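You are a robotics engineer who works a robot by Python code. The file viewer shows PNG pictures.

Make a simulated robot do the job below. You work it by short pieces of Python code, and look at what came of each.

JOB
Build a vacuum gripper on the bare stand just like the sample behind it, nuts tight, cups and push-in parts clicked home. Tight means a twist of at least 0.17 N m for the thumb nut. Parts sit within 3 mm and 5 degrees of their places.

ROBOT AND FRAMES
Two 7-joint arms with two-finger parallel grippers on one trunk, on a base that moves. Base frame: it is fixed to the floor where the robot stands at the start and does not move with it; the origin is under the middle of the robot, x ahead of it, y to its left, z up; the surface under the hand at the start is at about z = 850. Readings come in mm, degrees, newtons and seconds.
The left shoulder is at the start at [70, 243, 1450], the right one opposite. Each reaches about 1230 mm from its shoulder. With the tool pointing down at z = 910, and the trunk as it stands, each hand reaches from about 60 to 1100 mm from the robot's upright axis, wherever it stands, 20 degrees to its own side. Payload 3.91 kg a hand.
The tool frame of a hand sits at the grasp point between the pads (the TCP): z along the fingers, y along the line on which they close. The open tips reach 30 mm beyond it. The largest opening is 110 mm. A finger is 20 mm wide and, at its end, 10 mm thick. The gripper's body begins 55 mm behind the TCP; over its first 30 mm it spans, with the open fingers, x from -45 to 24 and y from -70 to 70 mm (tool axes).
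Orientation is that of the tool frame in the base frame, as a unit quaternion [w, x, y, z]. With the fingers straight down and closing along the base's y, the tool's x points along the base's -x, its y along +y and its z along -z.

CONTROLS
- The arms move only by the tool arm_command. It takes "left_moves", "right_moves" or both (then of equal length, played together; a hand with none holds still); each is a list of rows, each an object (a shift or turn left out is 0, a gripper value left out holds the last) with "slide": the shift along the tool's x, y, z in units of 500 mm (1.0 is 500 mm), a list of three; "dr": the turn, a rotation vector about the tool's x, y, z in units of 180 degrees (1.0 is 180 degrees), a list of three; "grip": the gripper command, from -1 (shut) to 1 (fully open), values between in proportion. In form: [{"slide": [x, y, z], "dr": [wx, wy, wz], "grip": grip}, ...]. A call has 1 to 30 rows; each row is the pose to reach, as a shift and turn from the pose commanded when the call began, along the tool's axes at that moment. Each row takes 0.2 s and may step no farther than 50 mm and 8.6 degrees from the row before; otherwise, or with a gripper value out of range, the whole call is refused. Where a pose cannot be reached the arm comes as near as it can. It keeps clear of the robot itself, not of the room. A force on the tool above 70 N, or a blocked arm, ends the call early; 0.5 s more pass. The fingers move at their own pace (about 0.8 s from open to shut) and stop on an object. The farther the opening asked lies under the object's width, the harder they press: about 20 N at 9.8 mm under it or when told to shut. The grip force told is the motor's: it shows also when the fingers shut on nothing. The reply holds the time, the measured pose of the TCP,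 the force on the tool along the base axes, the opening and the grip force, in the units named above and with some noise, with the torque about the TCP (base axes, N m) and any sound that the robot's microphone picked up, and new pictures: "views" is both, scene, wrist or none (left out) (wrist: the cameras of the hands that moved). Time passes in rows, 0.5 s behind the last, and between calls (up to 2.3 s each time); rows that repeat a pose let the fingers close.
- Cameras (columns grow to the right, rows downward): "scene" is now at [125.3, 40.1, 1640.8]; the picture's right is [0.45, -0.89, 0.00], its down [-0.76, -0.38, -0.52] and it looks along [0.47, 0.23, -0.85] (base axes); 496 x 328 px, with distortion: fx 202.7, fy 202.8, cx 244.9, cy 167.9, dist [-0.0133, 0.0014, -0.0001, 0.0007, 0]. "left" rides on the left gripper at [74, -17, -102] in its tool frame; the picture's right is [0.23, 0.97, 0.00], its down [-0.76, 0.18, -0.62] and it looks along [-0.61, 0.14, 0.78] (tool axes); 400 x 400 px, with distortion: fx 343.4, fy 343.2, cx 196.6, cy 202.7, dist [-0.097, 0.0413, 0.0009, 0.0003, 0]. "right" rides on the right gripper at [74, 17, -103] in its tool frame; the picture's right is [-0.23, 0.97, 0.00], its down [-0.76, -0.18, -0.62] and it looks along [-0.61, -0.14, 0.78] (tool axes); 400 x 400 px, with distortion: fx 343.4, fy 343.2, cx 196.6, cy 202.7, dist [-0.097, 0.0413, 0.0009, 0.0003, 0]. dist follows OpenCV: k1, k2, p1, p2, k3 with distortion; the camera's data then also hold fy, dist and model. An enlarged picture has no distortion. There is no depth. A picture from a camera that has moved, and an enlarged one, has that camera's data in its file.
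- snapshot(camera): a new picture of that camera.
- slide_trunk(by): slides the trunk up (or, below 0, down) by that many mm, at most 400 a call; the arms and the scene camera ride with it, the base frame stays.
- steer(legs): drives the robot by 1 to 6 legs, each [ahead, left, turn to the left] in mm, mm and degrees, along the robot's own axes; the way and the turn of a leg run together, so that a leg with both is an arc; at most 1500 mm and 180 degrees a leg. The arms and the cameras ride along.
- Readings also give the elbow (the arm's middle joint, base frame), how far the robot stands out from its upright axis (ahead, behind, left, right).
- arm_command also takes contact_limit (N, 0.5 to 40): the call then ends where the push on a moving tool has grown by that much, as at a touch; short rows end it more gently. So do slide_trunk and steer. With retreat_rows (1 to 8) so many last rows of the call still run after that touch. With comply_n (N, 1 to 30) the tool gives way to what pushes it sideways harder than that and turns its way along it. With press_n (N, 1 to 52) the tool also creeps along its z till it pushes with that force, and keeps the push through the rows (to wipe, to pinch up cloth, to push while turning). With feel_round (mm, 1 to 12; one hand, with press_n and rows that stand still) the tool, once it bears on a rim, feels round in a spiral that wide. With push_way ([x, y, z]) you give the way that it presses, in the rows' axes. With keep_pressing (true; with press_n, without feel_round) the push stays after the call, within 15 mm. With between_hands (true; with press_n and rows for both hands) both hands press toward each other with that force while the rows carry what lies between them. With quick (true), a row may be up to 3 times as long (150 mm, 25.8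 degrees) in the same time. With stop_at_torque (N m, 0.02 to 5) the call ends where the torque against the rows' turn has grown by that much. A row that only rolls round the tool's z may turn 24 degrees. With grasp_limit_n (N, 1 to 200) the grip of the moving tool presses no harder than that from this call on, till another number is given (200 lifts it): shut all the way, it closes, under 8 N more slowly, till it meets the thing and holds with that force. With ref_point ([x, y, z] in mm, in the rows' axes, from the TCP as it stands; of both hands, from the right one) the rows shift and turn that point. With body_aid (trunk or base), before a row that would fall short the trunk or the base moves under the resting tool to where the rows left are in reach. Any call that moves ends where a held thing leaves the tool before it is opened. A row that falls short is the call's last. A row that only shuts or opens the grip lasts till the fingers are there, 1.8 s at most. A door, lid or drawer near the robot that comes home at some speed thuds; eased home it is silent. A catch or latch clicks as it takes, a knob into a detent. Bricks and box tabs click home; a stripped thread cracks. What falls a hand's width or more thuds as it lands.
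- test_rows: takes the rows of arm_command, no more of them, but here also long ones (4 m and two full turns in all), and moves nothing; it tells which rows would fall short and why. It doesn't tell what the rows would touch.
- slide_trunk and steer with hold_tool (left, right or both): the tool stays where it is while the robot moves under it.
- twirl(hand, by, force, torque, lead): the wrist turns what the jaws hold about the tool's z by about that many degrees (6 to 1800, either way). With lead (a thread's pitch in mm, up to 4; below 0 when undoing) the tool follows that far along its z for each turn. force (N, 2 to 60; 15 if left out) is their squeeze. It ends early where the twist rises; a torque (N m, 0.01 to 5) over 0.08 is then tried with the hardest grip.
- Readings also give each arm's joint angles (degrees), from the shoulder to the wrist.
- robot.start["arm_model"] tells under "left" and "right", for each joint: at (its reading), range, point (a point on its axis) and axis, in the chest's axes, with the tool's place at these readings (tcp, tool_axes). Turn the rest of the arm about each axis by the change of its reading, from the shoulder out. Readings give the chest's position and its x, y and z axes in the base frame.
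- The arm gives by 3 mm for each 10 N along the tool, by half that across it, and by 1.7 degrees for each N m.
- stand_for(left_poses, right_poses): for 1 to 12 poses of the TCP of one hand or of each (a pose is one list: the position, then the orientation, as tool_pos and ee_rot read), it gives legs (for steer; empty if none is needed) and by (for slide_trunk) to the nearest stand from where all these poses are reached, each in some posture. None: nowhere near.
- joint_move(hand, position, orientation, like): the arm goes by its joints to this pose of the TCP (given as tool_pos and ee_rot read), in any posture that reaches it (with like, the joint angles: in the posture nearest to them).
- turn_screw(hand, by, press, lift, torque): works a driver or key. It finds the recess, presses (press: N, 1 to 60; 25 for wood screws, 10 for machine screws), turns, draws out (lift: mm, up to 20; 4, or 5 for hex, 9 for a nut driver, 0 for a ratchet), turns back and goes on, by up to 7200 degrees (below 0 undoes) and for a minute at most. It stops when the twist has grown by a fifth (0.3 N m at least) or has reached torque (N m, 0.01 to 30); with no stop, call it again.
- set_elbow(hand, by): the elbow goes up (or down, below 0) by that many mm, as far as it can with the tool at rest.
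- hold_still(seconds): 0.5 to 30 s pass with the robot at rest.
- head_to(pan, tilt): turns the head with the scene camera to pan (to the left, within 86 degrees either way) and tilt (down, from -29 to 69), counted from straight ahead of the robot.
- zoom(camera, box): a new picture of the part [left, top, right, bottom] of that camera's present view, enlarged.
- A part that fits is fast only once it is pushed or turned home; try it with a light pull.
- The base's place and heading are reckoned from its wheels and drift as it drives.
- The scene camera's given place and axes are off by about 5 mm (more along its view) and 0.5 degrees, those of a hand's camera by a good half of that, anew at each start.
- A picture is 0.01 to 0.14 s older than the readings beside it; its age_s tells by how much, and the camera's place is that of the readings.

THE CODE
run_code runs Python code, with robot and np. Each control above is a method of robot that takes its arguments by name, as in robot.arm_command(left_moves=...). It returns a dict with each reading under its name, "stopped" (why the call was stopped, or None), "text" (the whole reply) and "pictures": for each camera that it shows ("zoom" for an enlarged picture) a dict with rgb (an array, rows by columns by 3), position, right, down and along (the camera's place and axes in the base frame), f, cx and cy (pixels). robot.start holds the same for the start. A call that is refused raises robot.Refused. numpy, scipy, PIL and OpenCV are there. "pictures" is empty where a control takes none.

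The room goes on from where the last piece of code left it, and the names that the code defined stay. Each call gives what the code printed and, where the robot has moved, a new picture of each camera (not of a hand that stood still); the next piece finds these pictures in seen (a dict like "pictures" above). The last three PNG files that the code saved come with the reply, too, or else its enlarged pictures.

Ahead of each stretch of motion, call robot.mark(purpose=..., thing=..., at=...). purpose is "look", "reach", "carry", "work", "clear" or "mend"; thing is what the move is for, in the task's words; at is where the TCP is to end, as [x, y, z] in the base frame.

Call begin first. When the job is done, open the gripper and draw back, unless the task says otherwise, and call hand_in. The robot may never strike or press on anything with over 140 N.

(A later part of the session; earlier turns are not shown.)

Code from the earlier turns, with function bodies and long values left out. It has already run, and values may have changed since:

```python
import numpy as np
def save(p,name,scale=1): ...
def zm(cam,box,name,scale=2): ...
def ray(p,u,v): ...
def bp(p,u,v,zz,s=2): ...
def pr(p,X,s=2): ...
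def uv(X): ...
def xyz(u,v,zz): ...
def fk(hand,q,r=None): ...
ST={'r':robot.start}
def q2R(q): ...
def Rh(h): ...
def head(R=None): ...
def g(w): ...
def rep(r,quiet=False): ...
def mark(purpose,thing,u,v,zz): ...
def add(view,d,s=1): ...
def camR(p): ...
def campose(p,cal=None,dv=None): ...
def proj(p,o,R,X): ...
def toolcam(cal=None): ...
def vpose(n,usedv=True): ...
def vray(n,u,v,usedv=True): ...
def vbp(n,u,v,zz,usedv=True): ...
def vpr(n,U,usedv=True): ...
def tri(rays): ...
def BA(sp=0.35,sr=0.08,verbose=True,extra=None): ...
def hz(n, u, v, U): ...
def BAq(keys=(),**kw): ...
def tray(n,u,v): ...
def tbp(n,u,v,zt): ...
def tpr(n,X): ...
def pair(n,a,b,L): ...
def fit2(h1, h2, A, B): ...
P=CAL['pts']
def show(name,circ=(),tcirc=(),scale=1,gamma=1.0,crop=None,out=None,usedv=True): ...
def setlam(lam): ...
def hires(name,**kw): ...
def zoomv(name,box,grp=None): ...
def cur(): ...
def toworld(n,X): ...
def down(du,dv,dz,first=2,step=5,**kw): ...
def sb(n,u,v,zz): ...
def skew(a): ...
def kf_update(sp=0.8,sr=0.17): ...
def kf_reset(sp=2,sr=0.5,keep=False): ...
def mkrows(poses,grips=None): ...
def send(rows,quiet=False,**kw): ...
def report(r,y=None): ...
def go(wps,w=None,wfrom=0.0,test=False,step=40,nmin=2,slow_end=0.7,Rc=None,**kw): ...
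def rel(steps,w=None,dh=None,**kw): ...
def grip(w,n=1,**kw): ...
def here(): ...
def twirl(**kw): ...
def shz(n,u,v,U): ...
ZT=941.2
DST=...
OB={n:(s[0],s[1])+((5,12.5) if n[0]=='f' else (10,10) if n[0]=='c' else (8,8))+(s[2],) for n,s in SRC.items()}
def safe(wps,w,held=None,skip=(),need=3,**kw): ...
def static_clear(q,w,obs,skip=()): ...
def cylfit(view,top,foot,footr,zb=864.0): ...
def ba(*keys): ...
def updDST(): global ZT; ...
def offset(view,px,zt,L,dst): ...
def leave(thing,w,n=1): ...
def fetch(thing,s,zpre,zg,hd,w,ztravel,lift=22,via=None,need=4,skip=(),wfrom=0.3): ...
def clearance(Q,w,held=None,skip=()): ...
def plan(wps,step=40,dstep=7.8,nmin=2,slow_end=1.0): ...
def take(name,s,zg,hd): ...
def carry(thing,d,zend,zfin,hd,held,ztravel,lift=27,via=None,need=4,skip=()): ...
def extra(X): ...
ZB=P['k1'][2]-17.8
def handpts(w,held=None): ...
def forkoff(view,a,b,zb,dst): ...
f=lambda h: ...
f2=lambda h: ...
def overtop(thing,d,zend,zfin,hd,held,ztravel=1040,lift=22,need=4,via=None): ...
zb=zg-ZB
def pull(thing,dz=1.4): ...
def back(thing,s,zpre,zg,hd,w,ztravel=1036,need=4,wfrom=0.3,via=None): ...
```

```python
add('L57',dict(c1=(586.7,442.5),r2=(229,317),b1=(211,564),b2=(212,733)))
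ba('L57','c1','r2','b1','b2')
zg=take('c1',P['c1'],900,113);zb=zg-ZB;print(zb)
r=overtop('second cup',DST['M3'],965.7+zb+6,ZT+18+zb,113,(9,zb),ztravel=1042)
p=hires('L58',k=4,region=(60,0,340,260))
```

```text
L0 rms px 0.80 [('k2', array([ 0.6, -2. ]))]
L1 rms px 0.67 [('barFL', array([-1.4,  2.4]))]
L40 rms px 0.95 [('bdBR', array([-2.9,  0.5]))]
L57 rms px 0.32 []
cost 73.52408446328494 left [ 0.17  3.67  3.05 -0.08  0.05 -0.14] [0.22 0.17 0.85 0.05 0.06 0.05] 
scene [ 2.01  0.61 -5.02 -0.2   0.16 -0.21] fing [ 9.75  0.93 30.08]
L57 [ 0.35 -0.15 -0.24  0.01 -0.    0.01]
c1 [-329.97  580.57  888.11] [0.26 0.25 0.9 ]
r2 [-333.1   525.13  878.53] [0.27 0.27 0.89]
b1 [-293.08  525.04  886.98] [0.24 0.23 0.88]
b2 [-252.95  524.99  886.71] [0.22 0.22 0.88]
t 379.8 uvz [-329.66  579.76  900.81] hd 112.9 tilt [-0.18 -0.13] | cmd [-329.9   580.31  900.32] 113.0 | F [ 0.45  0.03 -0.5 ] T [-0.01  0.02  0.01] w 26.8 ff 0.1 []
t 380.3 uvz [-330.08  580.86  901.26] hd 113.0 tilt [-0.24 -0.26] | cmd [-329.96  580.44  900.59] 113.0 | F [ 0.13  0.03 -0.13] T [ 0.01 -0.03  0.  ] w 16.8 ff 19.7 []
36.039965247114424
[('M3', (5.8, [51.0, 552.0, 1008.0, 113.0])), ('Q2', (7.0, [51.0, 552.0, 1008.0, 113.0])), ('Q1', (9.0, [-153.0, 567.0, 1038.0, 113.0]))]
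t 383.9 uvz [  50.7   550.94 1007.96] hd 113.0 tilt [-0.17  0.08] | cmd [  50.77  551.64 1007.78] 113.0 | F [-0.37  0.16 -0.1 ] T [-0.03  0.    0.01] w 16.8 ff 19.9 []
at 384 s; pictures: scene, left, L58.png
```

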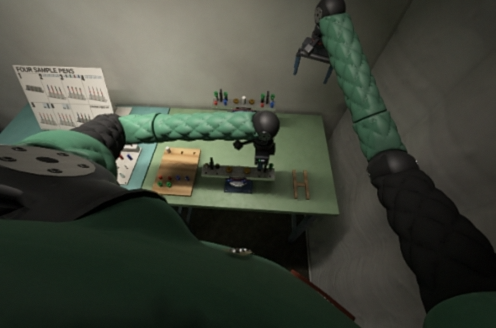

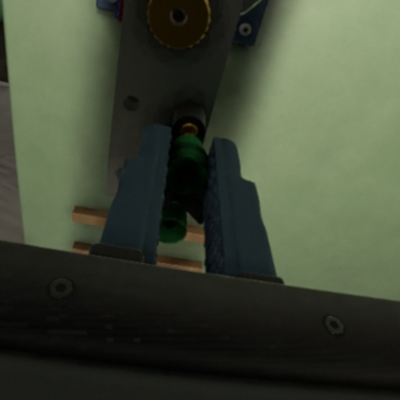

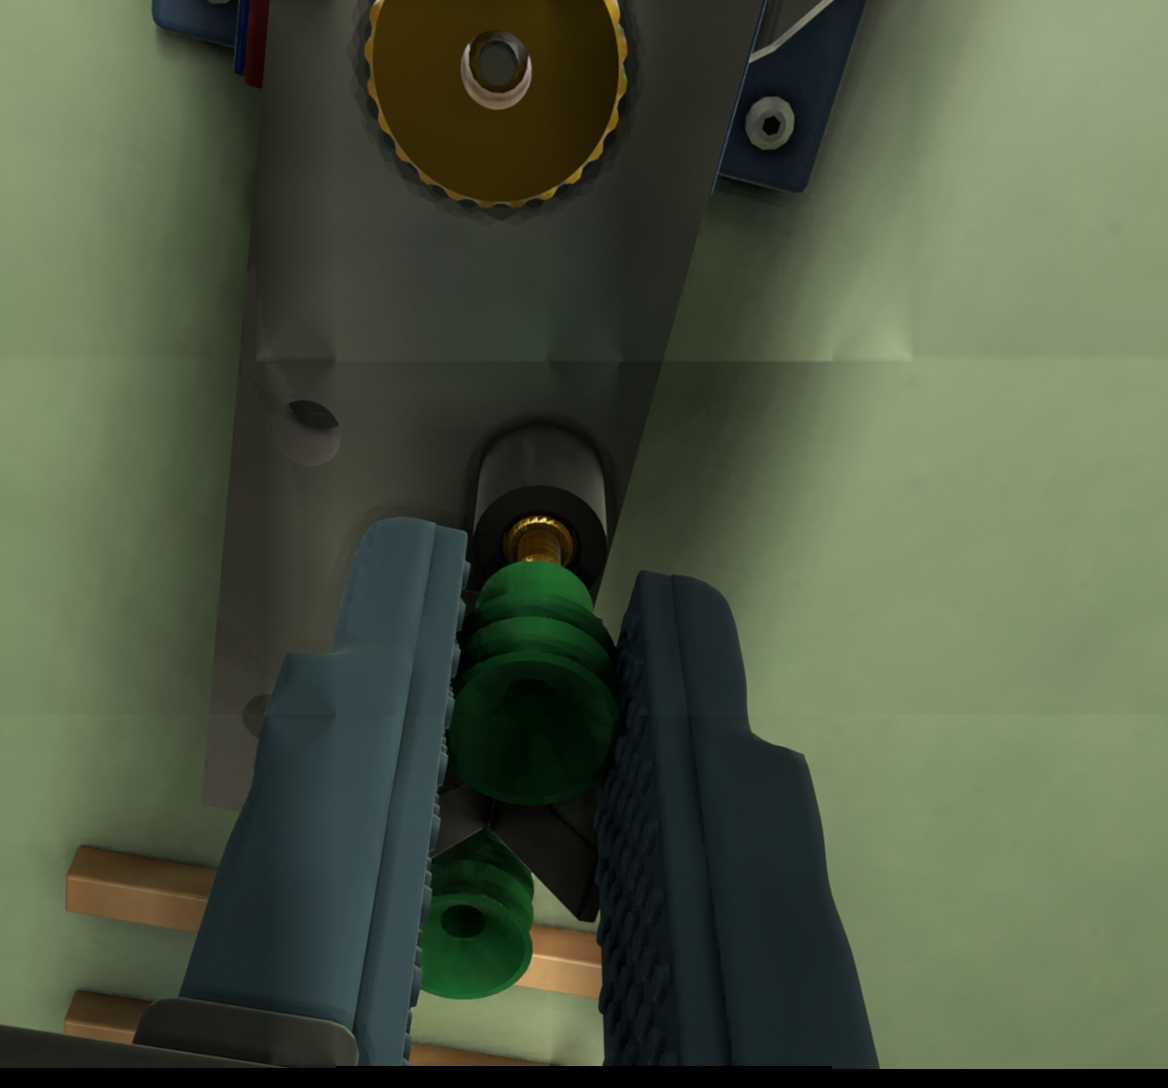

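```python
def seat(e,ec,dz,zhome,zb,limit=8,first=2):
    c=(e+ec)/2
    r=down(c[0],c[1],dz,first=first,step=3,contact_limit=limit)
    gap=uv(cur()[0])[2]-zb-zhome;snap='heard' in r['text'];print('gap',gap,'snap',snap);return gap,snap
add('L58',dict(stR=(497,62),scBR=(771,124),G3=(308.5,433)))
ba('L58');updDST()
nt,e,ec=offset('L58',(532.5,729.3),zg-P['c1'][2]-0.4,23,'M3')
gap,snap=seat(e,ec,-16.5,ZT+18,zb)
assert snap
F=pull('second cup');assert F<-2.2
r=leave('second cup',27);OB['M3']=DST['M3']+(9,9,982)
r=back('third cup',P['c4'],926,900,113,26)
p=hires('L59',k=3)
```

```text
L0 rms px 0.80 [('k2', array([ 0.6, -2. ]))]
L1 rms px 0.68 [('barFL', array([-1.5,  2.4]))]
L40 rms px 0.98 [('bdBR', array([-3. ,  0.4]))]
L58 rms px 0.75 []
cost 76.9730793872156 left [ 0.2   3.65  3.11 -0.09  0.03 -0.13] [0.22 0.17 0.85 0.05 0.06 0.05] 
scene [ 1.67  0.72 -5.03 -0.19  0.18 -0.21] fing [ 9.75  0.93 30.07]
L58 [ 1.2  -0.05  0.18 -0.   -0.02 -0.02]
bar [-33.28 538.06] 0.11 940.66 max res 0.15
in tool [-0.88  0.25 12.75] bottom at [ 52.   552.33 972.38] error [-1.21 -0.11] error by cmd [-0.84  0.32]
t 385.4 uvz [ 50.63 551.94 993.64] hd 113.0 tilt [-0.13  0.17] | cmd [ 49.82 551.76 991.47] 113.0 | F [3.5 2.1 4.4] T [-0.07 -0.02  0.05] w 16.8 ff 19.7 ['heard: snap']
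gap -1.0605033830947832 snap True
t 386.1 uvz [ 50.58 552.03 993.64] hd 113.0 tilt [-0.13  0.13] | cmd [ 49.94 551.81 992.99] 113.0 | F [ 2.12 -1.16  1.76] T [-0.06 -0.06  0.03] w 16.8 ff 20.3 []
pull 1.76
Traceback (most recent call last):
  File "code99", line 11, in <module>
    F=pull('second cup');assert F<-2.2
                                ^^^^^^
AssertionError
at 386 s; pictures: scene, left
```

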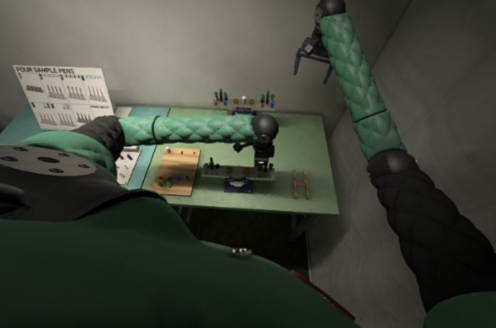

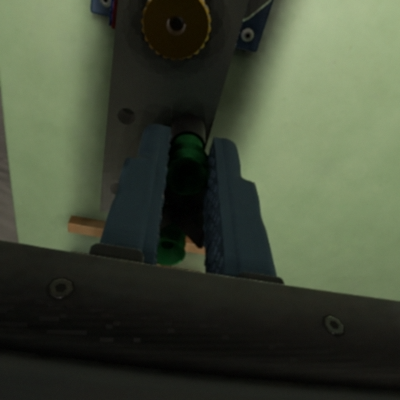

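```python
def pull(thing,want=4.0):
    r=ST['r'];F0=r.get('left_mean force',r['left_force'])[2];dz=(max(F0,-0.4)+0.4+want)/2.6
    u0,v0,z0,h0=here();mark('work',thing,u0,v0,z0);za=uv(cur()[0])[2]
    r=rel([(0,0,dz)]*3);F=r['left_mean force'][2];print('pull',F,'rise',round(uv(cur()[0])[2]-za,2));return F
F=pull('second cup');assert F<-2.5
r=leave('second cup',27);OB['M3']=DST['M3']+(9,9,982)
r=back('third cup',P['c4'],926,900,113,26)
p=hires('L59',k=3)
```

```text
t 386.8 uvz [ 50.62 551.95 993.64] hd 113.0 tilt [-0.13  0.17] | cmd [ 49.99 551.82 995.2 ] 113.0 | F [ 2.8   1.31 -3.7 ] T [-0.03 -0.06 -0.03] w 16.8 ff 19.3 []
pull -3.7 rise 0.0
t 388.2 uvz [ 50.65 552.04 993.49] hd 113.0 tilt [-0.11  0.1 ] | cmd [ 50.16 551.88 994.75] 113.0 | F [ 1.08  0.55 -0.45] T [-0.02  0.02  0.01] w 26.8 ff 0.0 []
[('c4', (8.6, [-324.0, 488.0, 926.0, 113.0])), ('Q2', (11.2, [48.0, 552.0, 1029.0, 113.0])), ('Q1', (12.7, [-145.0, 518.0, 1035.0, 113.0]))]
t 391.8 uvz [-324.11  486.76  925.46] hd 113.0 tilt [-0.08  0.05] | cmd [-323.77  487.22  925.79] 113.0 | F [ 0.72 -0.09  0.1 ] T [-0.04  0.02  0.03] w 26.8 ff 0.1 []
at 392 s; pictures: scene, left, L59.png
```

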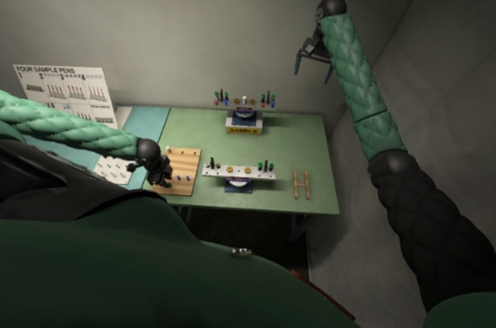

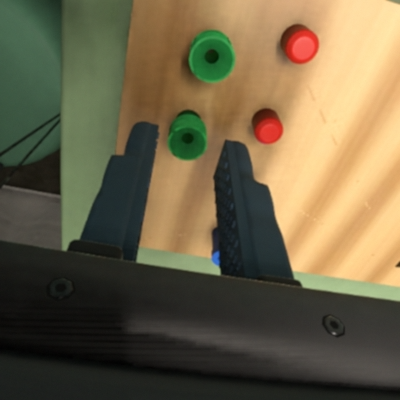

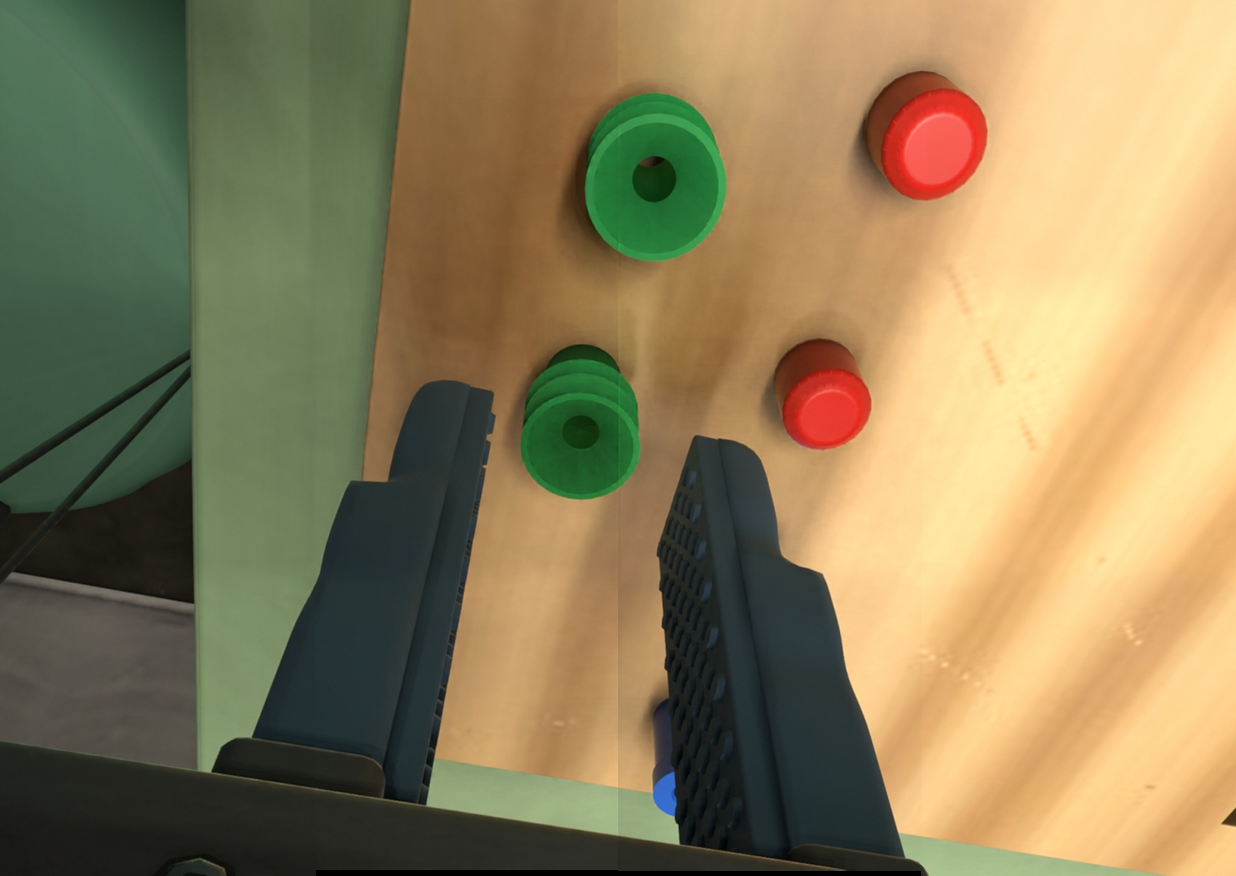

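```python
add('L59',dict(c4=(580.5,447),c3=(655.5,188),r1=(936.5,148.5),r2=(828.5,414.5)))
ba('L59','c4','c3','r1','r2')
zg=take('c4',P['c4'],900,113);zb=zg-ZB;print(zb)
r=overtop('third cup',DST['M2'],965.7+zb+6,ZT+18+zb,113,(9,zb),ztravel=1042,via=[(-225,515,1022,113)])
p=hires('L60',k=4,region=(60,0,340,260))
```

```text
L0 rms px 0.80 [('k2', array([ 0.6, -2. ]))]
L1 rms px 0.68 [('barFL', array([-1.4,  2.4]))]
L40 rms px 0.96 [('bdBR', array([-2.9,  0.5]))]
L59 rms px 0.23 []
cost 79.92678273181986 left [ 0.19  3.66  3.06 -0.09  0.04 -0.14] [0.21 0.17 0.85 0.05 0.06 0.05] 
scene [ 1.82  0.52 -5.25 -0.2   0.17 -0.22] fing [ 9.75  0.93 30.05]
L59 [ 1.26 -0.05  0.19  0.   -0.   -0.01]
r1 [-372.87  525.18  878.63] [0.3  0.31 0.92]
r2 [-333.1   525.1   878.59] [0.25 0.25 0.88]
c3 [-362.04  489.04  888.35] [0.29 0.29 0.9 ]
c4 [-323.83  487.63  888.23] [0.28 0.28 0.9 ]
t 392.8 uvz [-323.89  488.53  900.34] hd 113.0 tilt [-0.1   0.04] | cmd [-323.86  487.92  900.12] 113.0 | F [-0.37  0.92 -0.3 ] T [-0.02  0.01  0.  ] w 26.8 ff 0.0 []
t 393.6 uvz [-323.66  488.66  900.46] hd 113.0 tilt [-0.05 -0.03] | cmd [-323.82  488.1   900.21] 113.0 | F [ 0.11 -0.02  0.18] T [ 0.01 -0.02  0.01] w 16.3 ff 20.1 []
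35.243491559999256
[('M2', (5.8, [-117.0, 552.0, 1007.0, 113.0])), ('Q1', (6.7, [-118.0, 552.0, 1023.0, 113.0])), ('r2', (16.9, [-323.0, 488.0, 920.0, 113.0]))]
t 396.4 uvz [-116.82  551.92 1007.33] hd 113.0 tilt [-0.   -0.09] | cmd [-117.25  551.92 1007.05] 113.0 | F [0.22 0.01 0.  ] T [-0.   -0.01  0.02] w 16.3 ff 20.0 []
at 396 s; pictures: scene, left, L60.png
```

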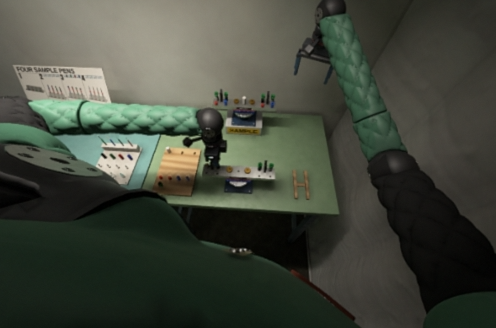

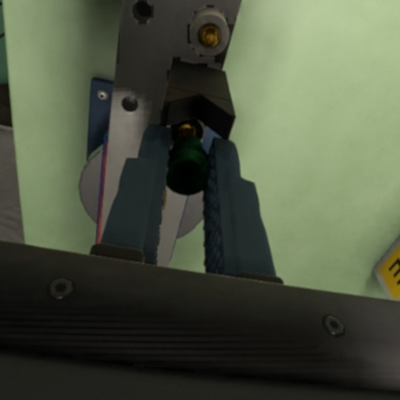

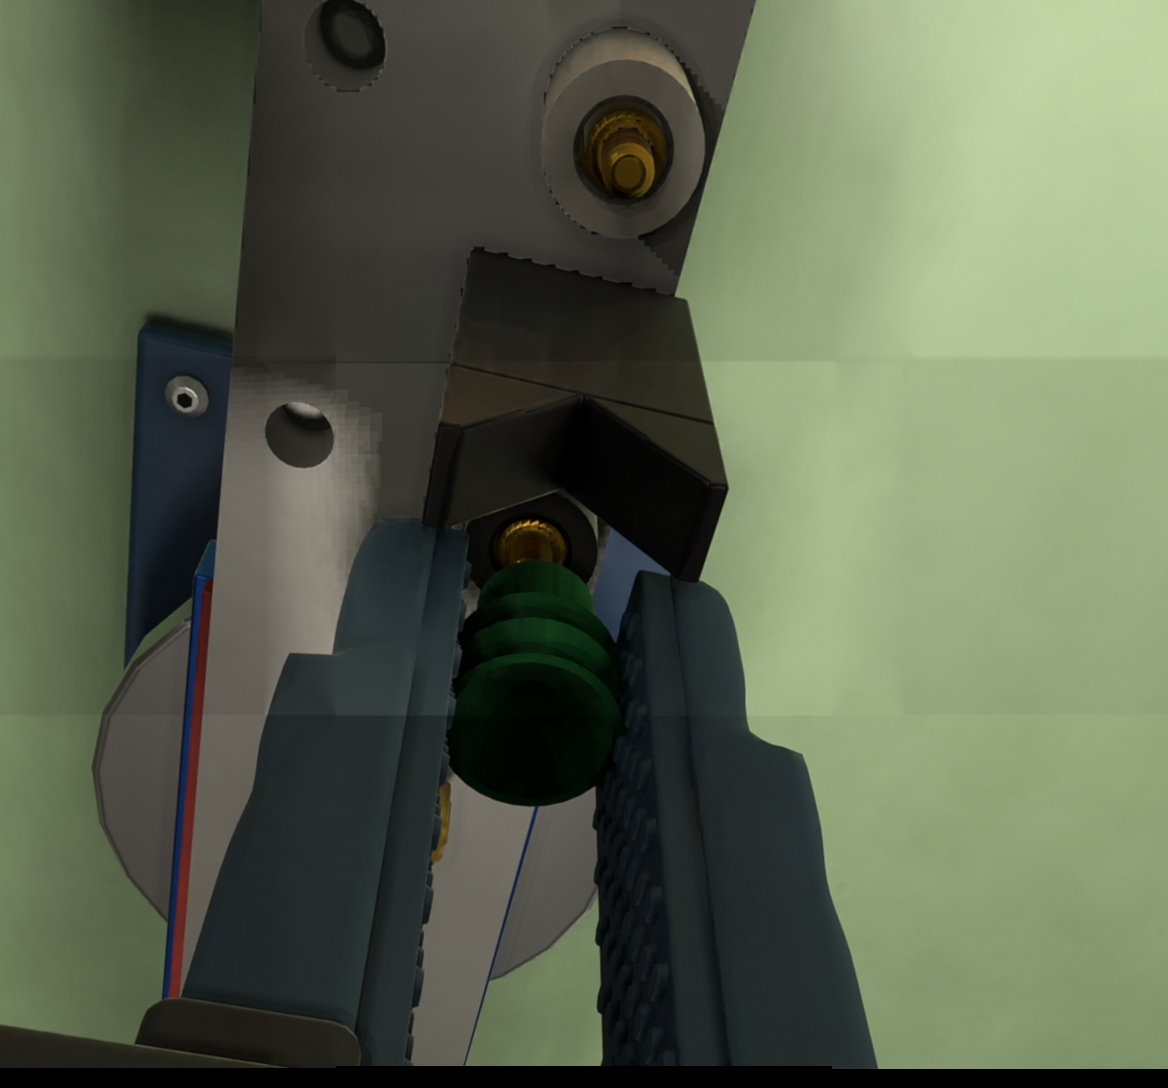

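```python
add('L60',dict(M1=(629,174),scFL=(185,400),G2=(299.5,434.5),G1=(345,45)))
ba('L60');updDST()
nt,e,ec=offset('L60',(534,731),zg-P['c4'][2],23,'M2')
gap,snap=seat(e,ec,-16.5,ZT+18,zb)
assert snap
F=pull('third cup');assert F<-2.5
r=leave('third cup',27);OB['M2']=DST['M2']+(9,9,982)
r=back('last cup',P['c3'],926,900,113,26)
p=hires('L61',k=3)
```

```text
L0 rms px 0.80 [('k2', array([ 0.6, -2. ]))]
L1 rms px 0.69 [('barFL', array([-1.4,  2.4]))]
L40 rms px 0.97 [('bdBR', array([-2.9,  0.4]))]
L60 rms px 0.44 []
cost 82.15838991166811 left [ 0.19  3.62  3.04 -0.1   0.04 -0.15] [0.21 0.17 0.85 0.05 0.05 0.05] 
scene [ 1.9   0.58 -5.19 -0.2   0.16 -0.22] fing [ 9.75  0.94 30.05]
L60 [ 0.47  0.84 -0.32  0.01 -0.02  0.01]
bar [-33.27 538.04] 0.12 940.75 max res 0.14
in tool [-0.71  0.38 12.23] bottom at [-116.71  553.02  971.78] error [-0.69 -1.16] error by cmd [-0.86 -0.43]
t 398.0 uvz [-117.6   552.22  993.13] hd 113.0 tilt [0.19 0.02] | cmd [-118.01  551.2   990.74] 113.0 | F [1.24 3.17 4.8 ] T [ 0.   -0.07 -0.05] w 16.3 ff 20.4 ['heard: snap']
gap -0.8681081965108888 snap True
t 398.6 uvz [-117.6   552.22  993.13] hd 113.0 tilt [0.19 0.02] | cmd [-117.99  551.28  994.21] 113.0 | F [ 2.35  2.06 -4.33] T [ 0.07 -0.09  0.  ] w 16.3 ff 20.2 []
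pull -4.33 rise 0.0
t 399.8 uvz [-117.66  551.8   993.24] hd 113.0 tilt [ 0.23 -0.06] | cmd [-117.92  551.41  994.  ] 113.0 | F [ 0.51  0.88 -0.63] T [ 0.01 -0.    0.  ] w 27.3 ff 0.1 []
[('Q1', (7.4, [-119.0, 551.0, 1029.0, 113.0])), ('c3', (8.5, [-362.0, 489.0, 926.0, 113.0])), ('M2', (16.8, [-119.0, 551.0, 1029.0, 113.0]))]
t 402.8 uvz [-361.96  488.84  926.  ] hd 113.0 tilt [ 0.2  -0.16] | cmd [-362.    488.95  925.97] 113.0 | F [-0.06 -1.17  0.  ] T [0.   0.   0.01] w 26.1 ff 0.2 []
at 403 s; pictures: scene, left, L61.png
```

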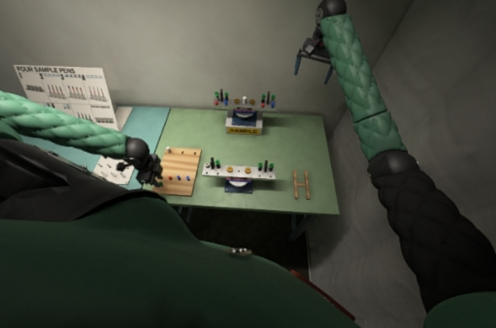

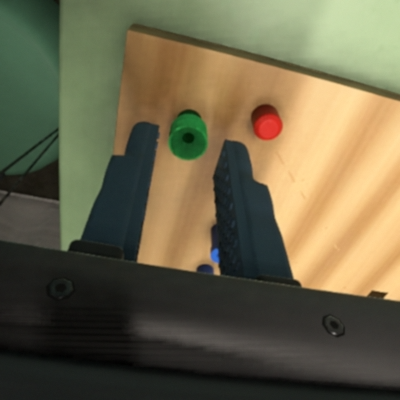

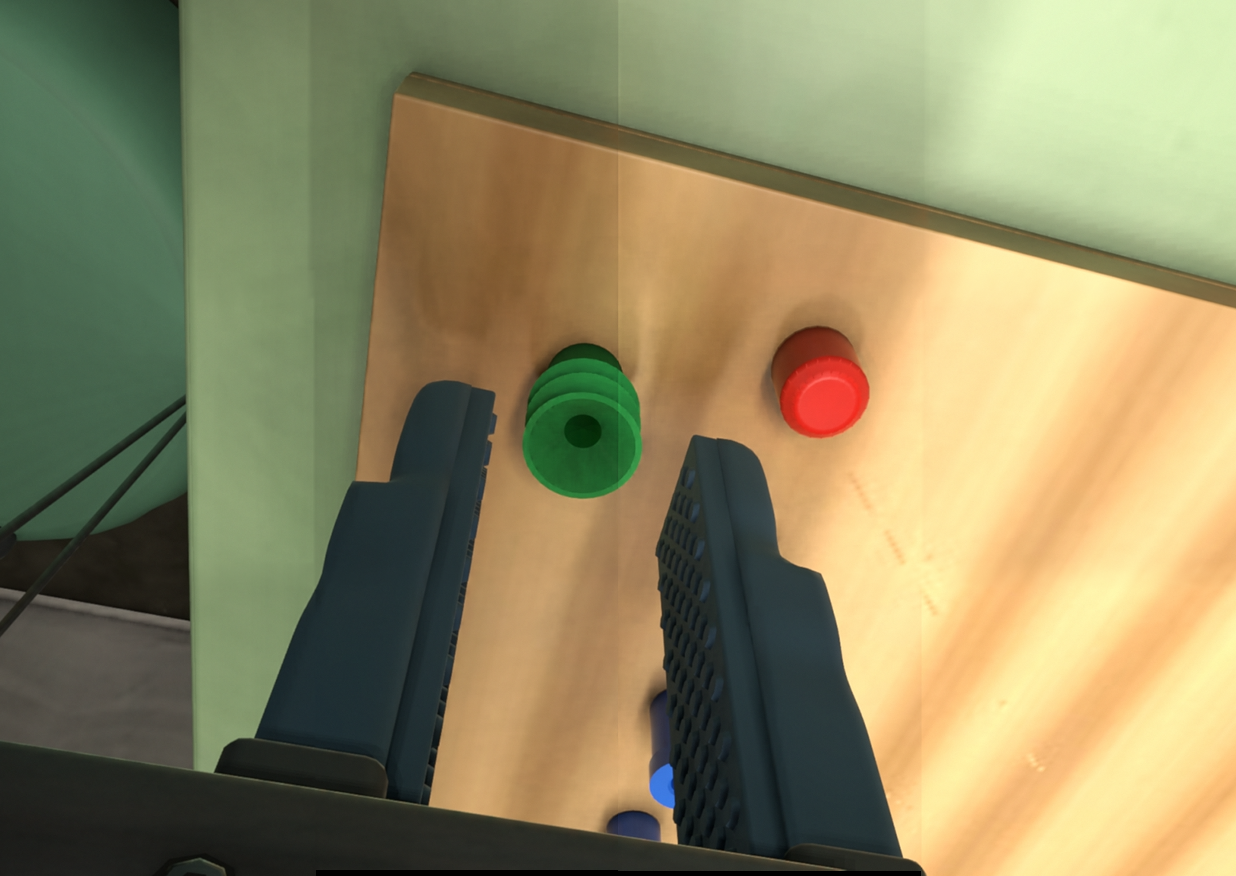

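```python
add('L61',dict(c3=(582.5,446.3),r1=(826,402.5)))
ba('L61','c3','r1')
zg=take('c3',P['c3'],900,113);zb=zg-ZB;print(zb)
u0,v0,z0,h0=here();d=DST['M1']
wps=[(u0,v0,z0+22,113),(-270,515,995,113),(d[0]-22,d[1]-5,1026,113),(d[0],d[1],1016,113),(d[0],d[1],965.7+zb+6,113)]
safe(wps,16.5,held=(9,zb),skip=('board',),need=4)
mark('carry','last cup',d[0],d[1],ZT+18+zb)
r=go(wps)
p=hires('L62',k=4,region=(60,0,340,260))
```

```text
L0 rms px 0.80 [('k2', array([ 0.6, -2.1]))]
L1 rms px 0.69 [('barFL', array([-1.4,  2.4]))]
L40 rms px 0.97 [('bdBR', array([-2.9,  0.4]))]
L61 rms px 0.13 []
cost 82.31518975855377 left [ 0.19  3.62  3.03 -0.1   0.04 -0.15] [0.21 0.17 0.85 0.05 0.05 0.05] 
scene [ 1.94  0.61 -5.22 -0.2   0.16 -0.22] fing [ 9.75  0.94 30.05]
L61 [ 0.23  0.06  0.09  0.   -0.   -0.  ]
r1 [-372.89  525.12  878.62] [0.28 0.27 0.9 ]
c3 [-362.03  488.98  888.37] [0.27 0.26 0.89]
t 403.8 uvz [-362.06  489.    899.26] hd 113.1 tilt [ 0.2  -0.07] | cmd [-362.02  488.97  899.79] 113.0 | F [-0.29  0.34  0.3 ] T [-0.03  0.04  0.  ] w 26.1 ff 0.0 []
t 404.4 uvz [-361.32  489.82  899.49] hd 113.1 tilt [ 0.23 -0.03] | cmd [-361.87  489.13  899.71] 113.0 | F [0.03 0.09 0.2 ] T [ 0.02  0.   -0.01] w 16.7 ff 20.5 []
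34.27176764642036
[('M1', (5.8, [-161.0, 552.0, 1006.0, 113.0])), ('Q1', (7.0, [-161.0, 552.0, 1015.0, 113.0])), ('r1', (17.0, [-361.0, 489.0, 921.0, 113.0]))]
t 407.0 uvz [-161.33  550.79 1006.14] hd 113.0 tilt [ 0.25 -0.09] | cmd [-161.4   551.51 1006.06] 113.0 | F [ 0.16  0.37 -0.2 ] T [-0.02 -0.05  0.  ] w 16.5 ff 19.4 []
at 407 s; pictures: scene, left, L62.png
```

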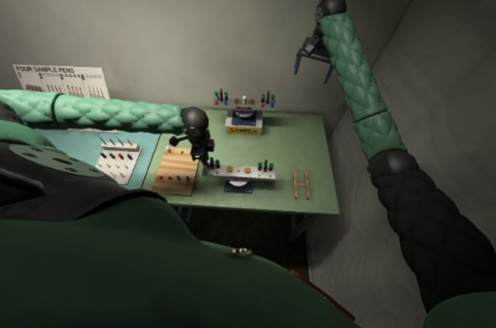

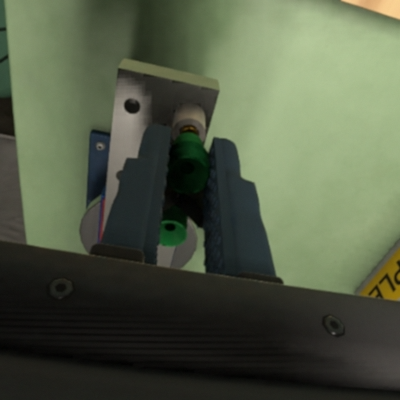

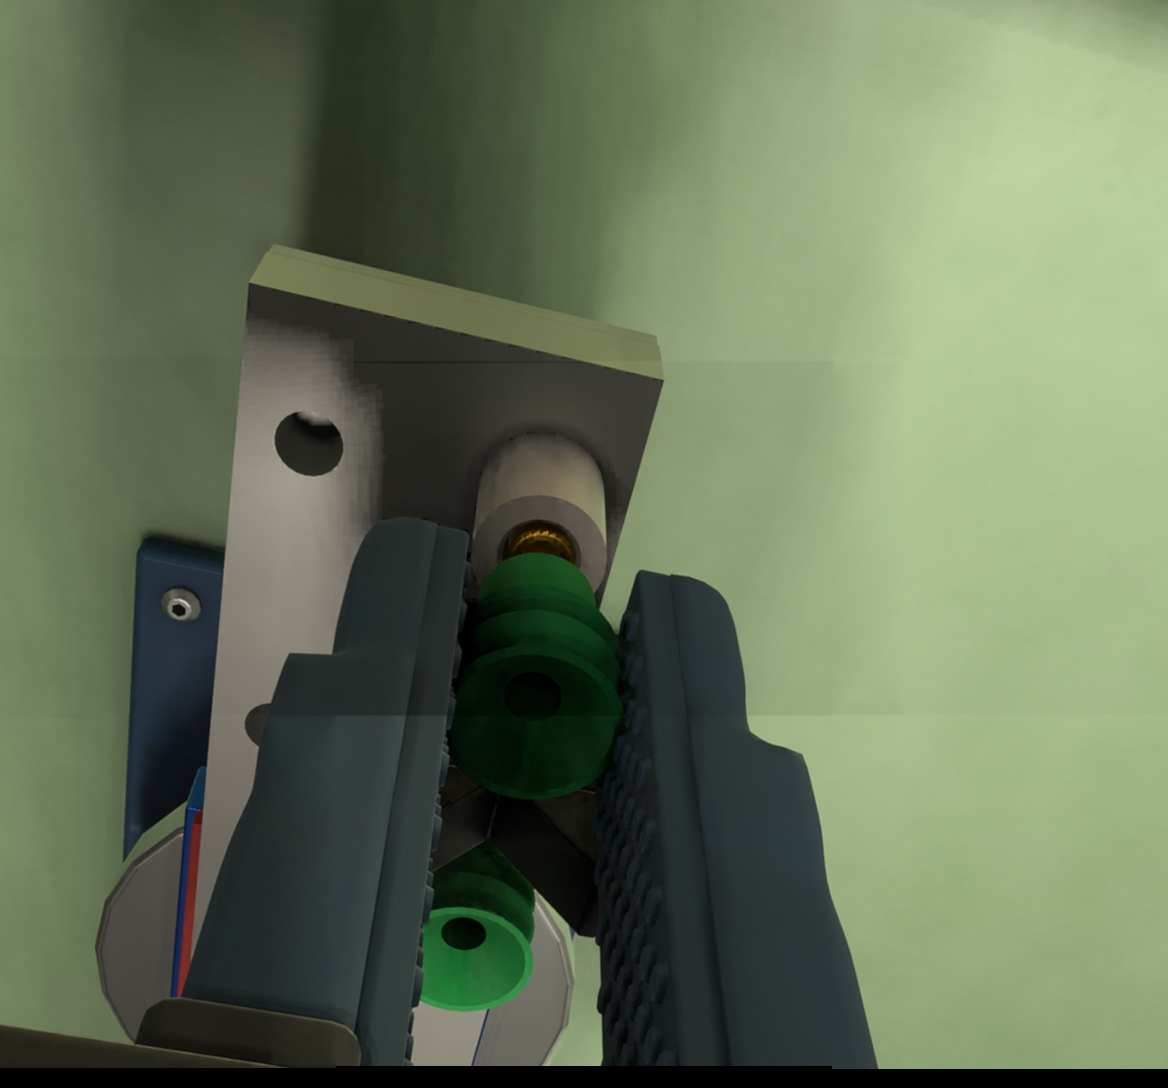

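```python
add('L62',dict(G1=(309,443),scFL=(179,609)))
ba('L62');updDST()
nt,e,ec=offset('L62',(536,724),zg-P['c3'][2],23,'M1')
gap,snap=seat(e,ec,-16,ZT+18,zb)
assert snap
F=pull('last cup');assert F<-2.5
r=leave('last cup',27);OB['M1']=DST['M1']+(9,9,982)
s=P['wh'];u0,v0,z0,h0=here()
wps=[(u0,v0,1019,h0),(u0-25,v0+14,1024,113),(s[0]+3,s[1]-2,970,113),(s[0],s[1],936,113)]
safe(wps,27,skip=('board',),need=4)
mark('reach','white push-in part',s[0],s[1],908)
r=go(wps)
p=hires('L63',k=3)
```

```text
L0 rms px 0.79 [('k2', array([ 0.6, -2. ]))]
L1 rms px 0.69 [('barFL', array([-1.4,  2.4]))]
L40 rms px 0.96 [('bdBR', array([-2.9,  0.5]))]
L62 rms px 0.29 []
cost 83.10625210321824 left [ 0.19  3.6   3.01 -0.1   0.04 -0.16] [0.21 0.17 0.85 0.05 0.05 0.05] 
scene [ 2.    0.62 -5.15 -0.2   0.16 -0.23] fing [ 9.75  0.94 30.04]
L62 [ 0.23  0.58 -0.22  0.   -0.01  0.  ]
bar [-33.26 538.02] 0.13 940.84 max res 0.13
in tool [ 0.86  0.26 11.12] bottom at [-162.49  551.43  971.79] error [1.1 0.3] error by cmd [ 0.86 -0.04]
t 409.0 uvz [-161.48  551.7   993.31] hd 113.0 tilt [ 0.19 -0.09] | cmd [-160.58  551.66  993.31] 113.0 | F [-2.9   0.58 -0.9 ] T [-0.   -0.03 -0.01] w 16.5 ff 19.7 ['heard: snap', "stopped in row 6 (left hand): the force on the tool changed by as much as was asked; the commanded pose now lies on the row's line, as far along as the tool got"]
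gap 0.19679838258457494 snap True
t 409.7 uvz [-161.44  551.69  993.3 ] hd 113.0 tilt [ 0.18 -0.08] | cmd [-160.63  551.66  994.47] 113.0 | F [-2.67  1.28 -3.82] T [ 0.04 -0.01  0.  ] w 16.5 ff 20.3 []
pull -3.82 rise -0.01
t 411.6 uvz [-161.66  551.39  993.52] hd 113.0 tilt [ 0.3  -0.14] | cmd [-160.84  551.61  993.97] 113.0 | F [ 0.44  0.44 -0.45] T [ 0.01  0.01 -0.02] w 27.4 ff 0.2 []
[('M1', (4.2, [-162.0, 552.0, 1013.0, 113.0])), ('Q1', (7.3, [-162.0, 552.0, 1013.0, 113.0])), ('wh', (10.1, [-373.0, 666.0, 936.0, 113.0]))]
t 414.3 uvz [-372.78  666.56  938.4 ] hd 113.1 tilt [-0.19  0.15] | cmd [-372.71  666.13  937.07] 113.0 | F [-0.32 -1.27 -0.2 ] T [0.   0.01 0.02] w 27.4 ff 0.1 []
at 414 s; pictures: scene, left, L63.png
```

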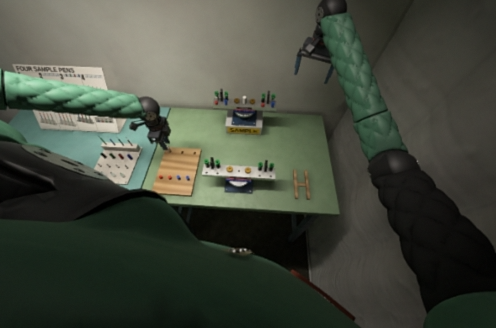

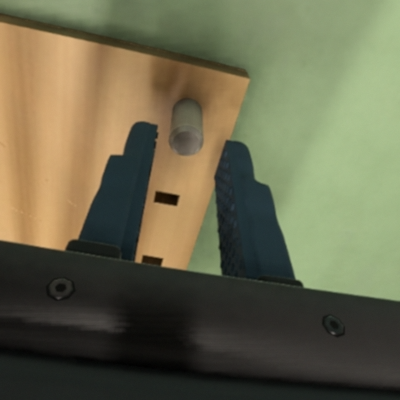

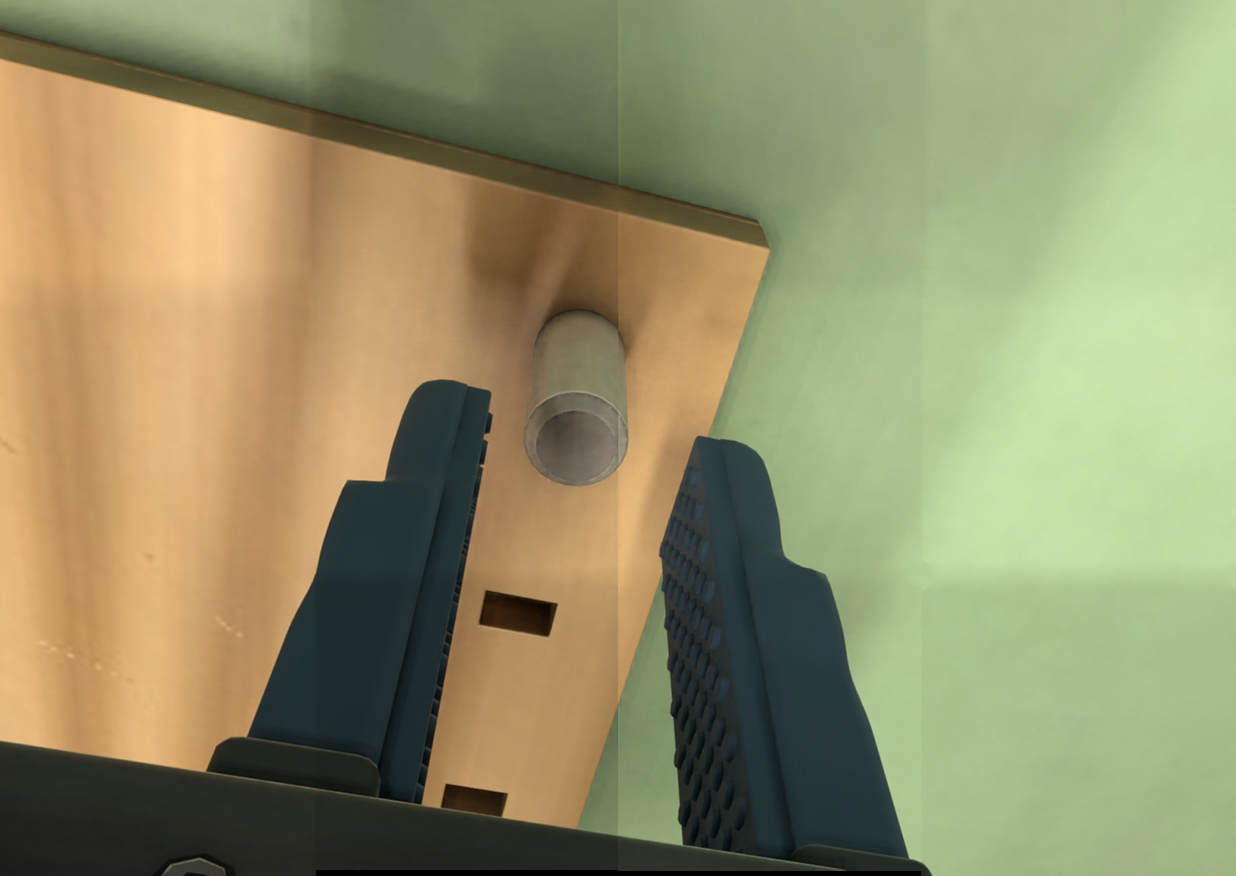

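```python
add('L63',dict(wh=(576.5,446.5)))
ba('L63','wh')
zg=take('wh',P['wh'],908,113);zb=zg-ZB;print(zb)
u0,v0,z0,h0=here();d=DST['GC']
wps=[(u0,v0,z0+22,113),(-230,640,1005,113),(-80,590,1024,113),(d[0]-3,d[1]+4,1020,113),(d[0],d[1],ZT+zb+18,113)]
safe(wps,15,held=(7.5,zb+12),skip=('board',),need=4)
mark('carry','white push-in part',d[0],d[1],ZT+zb)
r=go(wps)
p=hires('L64',k=4,region=(60,0,340,260))
```

```text
L0 rms px 0.85 [('k2', array([ 0.7, -2.1]))]
L1 rms px 0.69 [('barFL', array([-1.4,  2.4]))]
L40 rms px 0.95 [('bdBR', array([-2.8,  0.5]))]
L63 rms px 0.16 []
cost 83.9118182922305 left [ 0.21  3.6   3.03 -0.1   0.04 -0.15] [0.21 0.17 0.85 0.05 0.05 0.05] 
scene [ 1.99  0.7  -5.14 -0.19  0.16 -0.22] fing [ 9.75  0.94 30.06]
L63 [-0.38  0.33 -0.26  0.    0.   -0.  ]
wh [-372.37  665.75  898.5 ] [0.32 0.35 1.04]
t 415.6 uvz [-372.41  665.75  908.28] hd 113.1 tilt [-0.23  0.14] | cmd [-372.41  665.75  908.12] 113.0 | F [ 0.34  1.05 -0.4 ] T [-0.02  0.03 -0.03] w 27.4 ff 0.1 []
t 416.1 uvz [-371.54  666.51  908.35] hd 113.0 tilt [-0.07  0.  ] | cmd [-372.24  665.9   908.18] 113.0 | F [0.41 0.24 0.17] T [ 0.01  0.01 -0.02] w 14.7 ff 20.2 []
43.13429447953331
[('bar', (5.6, [-33.0, 538.0, 1002.0, 113.0])), ('nutL', (13.1, [-45.0, 554.0, 1022.0, 113.0])), ('nutR', (16.5, [-33.0, 538.0, 1002.0, 113.0]))]
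t 419.6 uvz [ -33.38  538.26 1000.86] hd 113.0 tilt [-0.08  0.04] | cmd [ -33.28  538.11 1001.49] 113.0 | F [-0.56 -0.3  -0.3 ] T [ 0.01 -0.01  0.  ] w 14.6 ff 20.2 []
at 420 s; pictures: scene, left, L64.png
```

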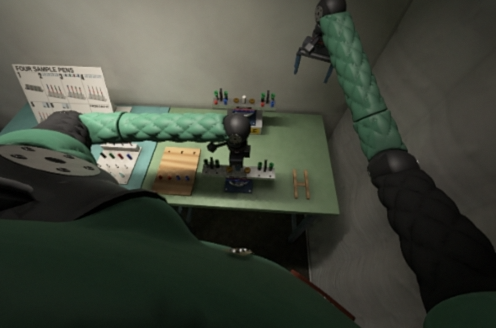

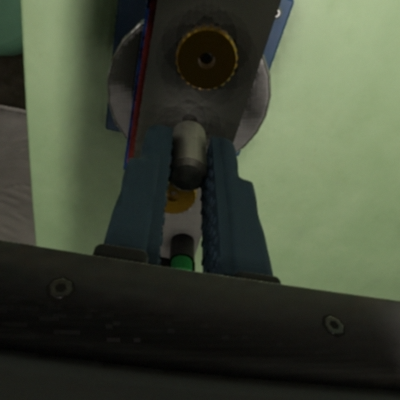

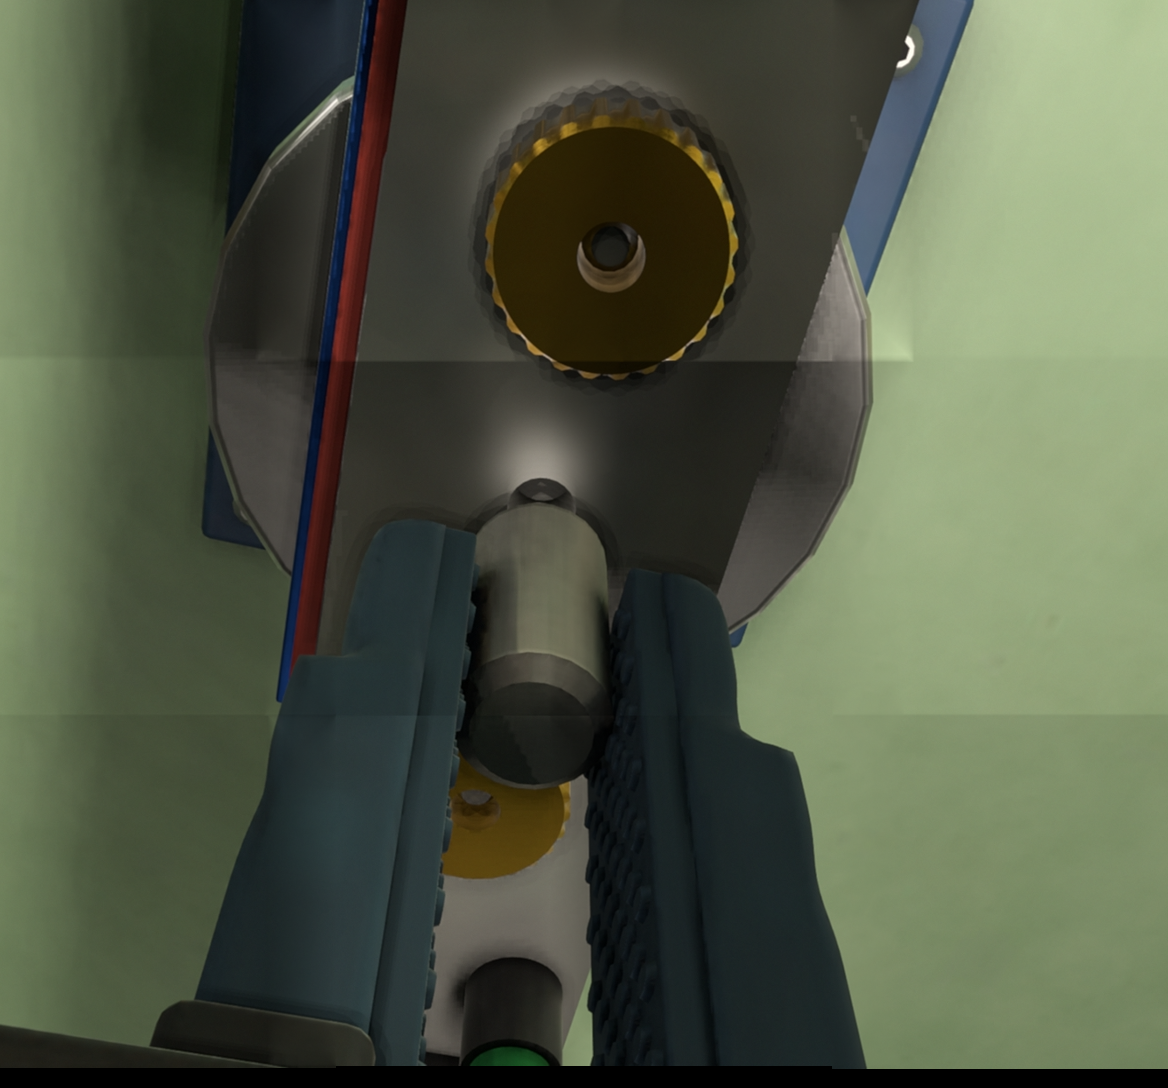

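```python
add('L64',dict(nutL=(611.5,257.5),stL=(610.5,246.5)))
ba('L64');updDST()
zt=zg-P['wh'][2]
nt,e,ec=offset('L64',(532,734),zt,zb-zt,'GC')
show('L64',circ=[(DST['GC']+(ZT,),4.15)],tcirc=[(nt,5.9),(nt+[0,0,2],7.9),(nt+[0,0,zb-zt],7.9)],crop=(420,450,650,820),scale=3,gamma=0.6,out='o')
```

```text
L0 rms px 0.85 [('k2', array([ 0.7, -2.1]))]
L1 rms px 0.69 [('barFL', array([-1.4,  2.4]))]
L40 rms px 0.95 [('bdBR', array([-2.8,  0.5]))]
L64 rms px 0.13 []
cost 84.52005550021121 left [ 0.2   3.6   3.04 -0.1   0.04 -0.15] [0.2  0.16 0.85 0.05 0.05 0.05] 
scene [ 1.99  0.67 -5.12 -0.19  0.16 -0.22] fing [ 9.75  0.94 30.06]
L64 [-0.47 -0.42 -0.   -0.    0.    0.  ]
bar [-33.25 538.04] 0.12 940.82 max res 0.13
in tool [ 0.5  -0.04  9.85] bottom at [-33.74 537.65 957.72] error [0.48 0.39] error by cmd [ 0.54 -0.04]
at 420 s; pictures: o.png
```

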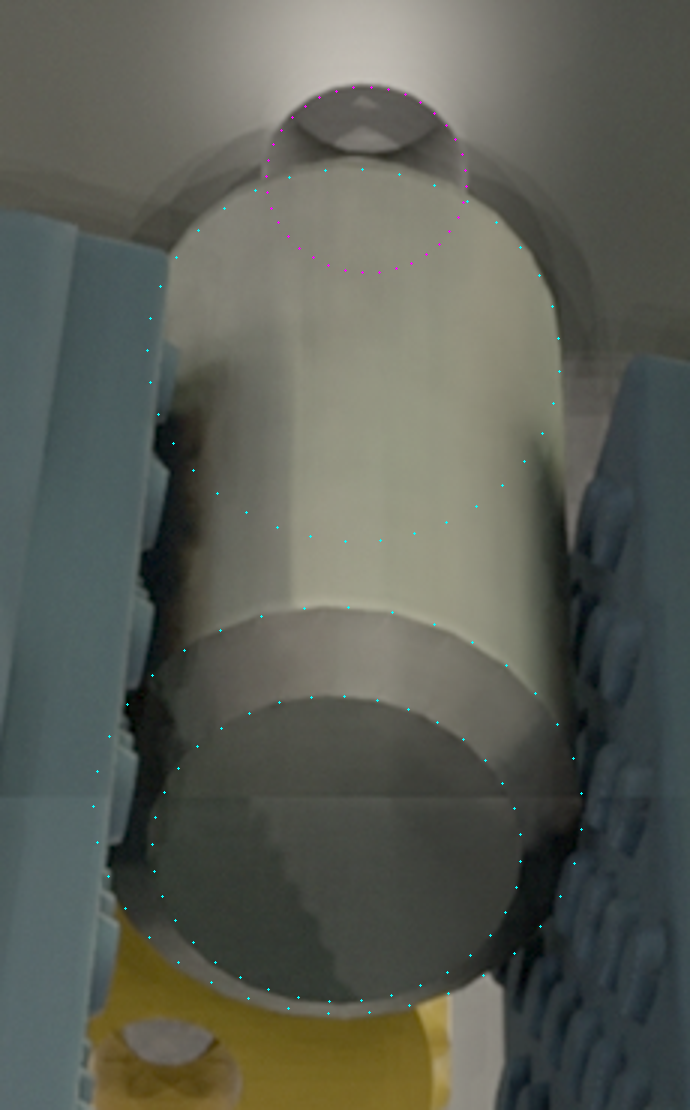

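```python
gap,snap=seat(e+[0.2,0],ec+[0.2,0],-21,ZT,zb,limit=10)
p=hires('L65',k=4,region=(100,60,300,230))
```

```text
t 422.1 uvz [-32.52 538.38 984.43] hd 113.1 tilt [-0.18 -0.06] | cmd [-32.55 538.32 984.42] 113.0 | F [-1.15 -0.92  1.4 ] T [-0.05  0.06 -0.02] w 14.6 ff 20.4 ['heard: snap', "stopped in row 8 (left hand): the force on the tool changed by as much as was asked; the commanded pose now lies on the row's line, as far along as the tool got"]
gap 0.4746021661466102 snap True
at 422 s; pictures: scene, left, L65.png
```

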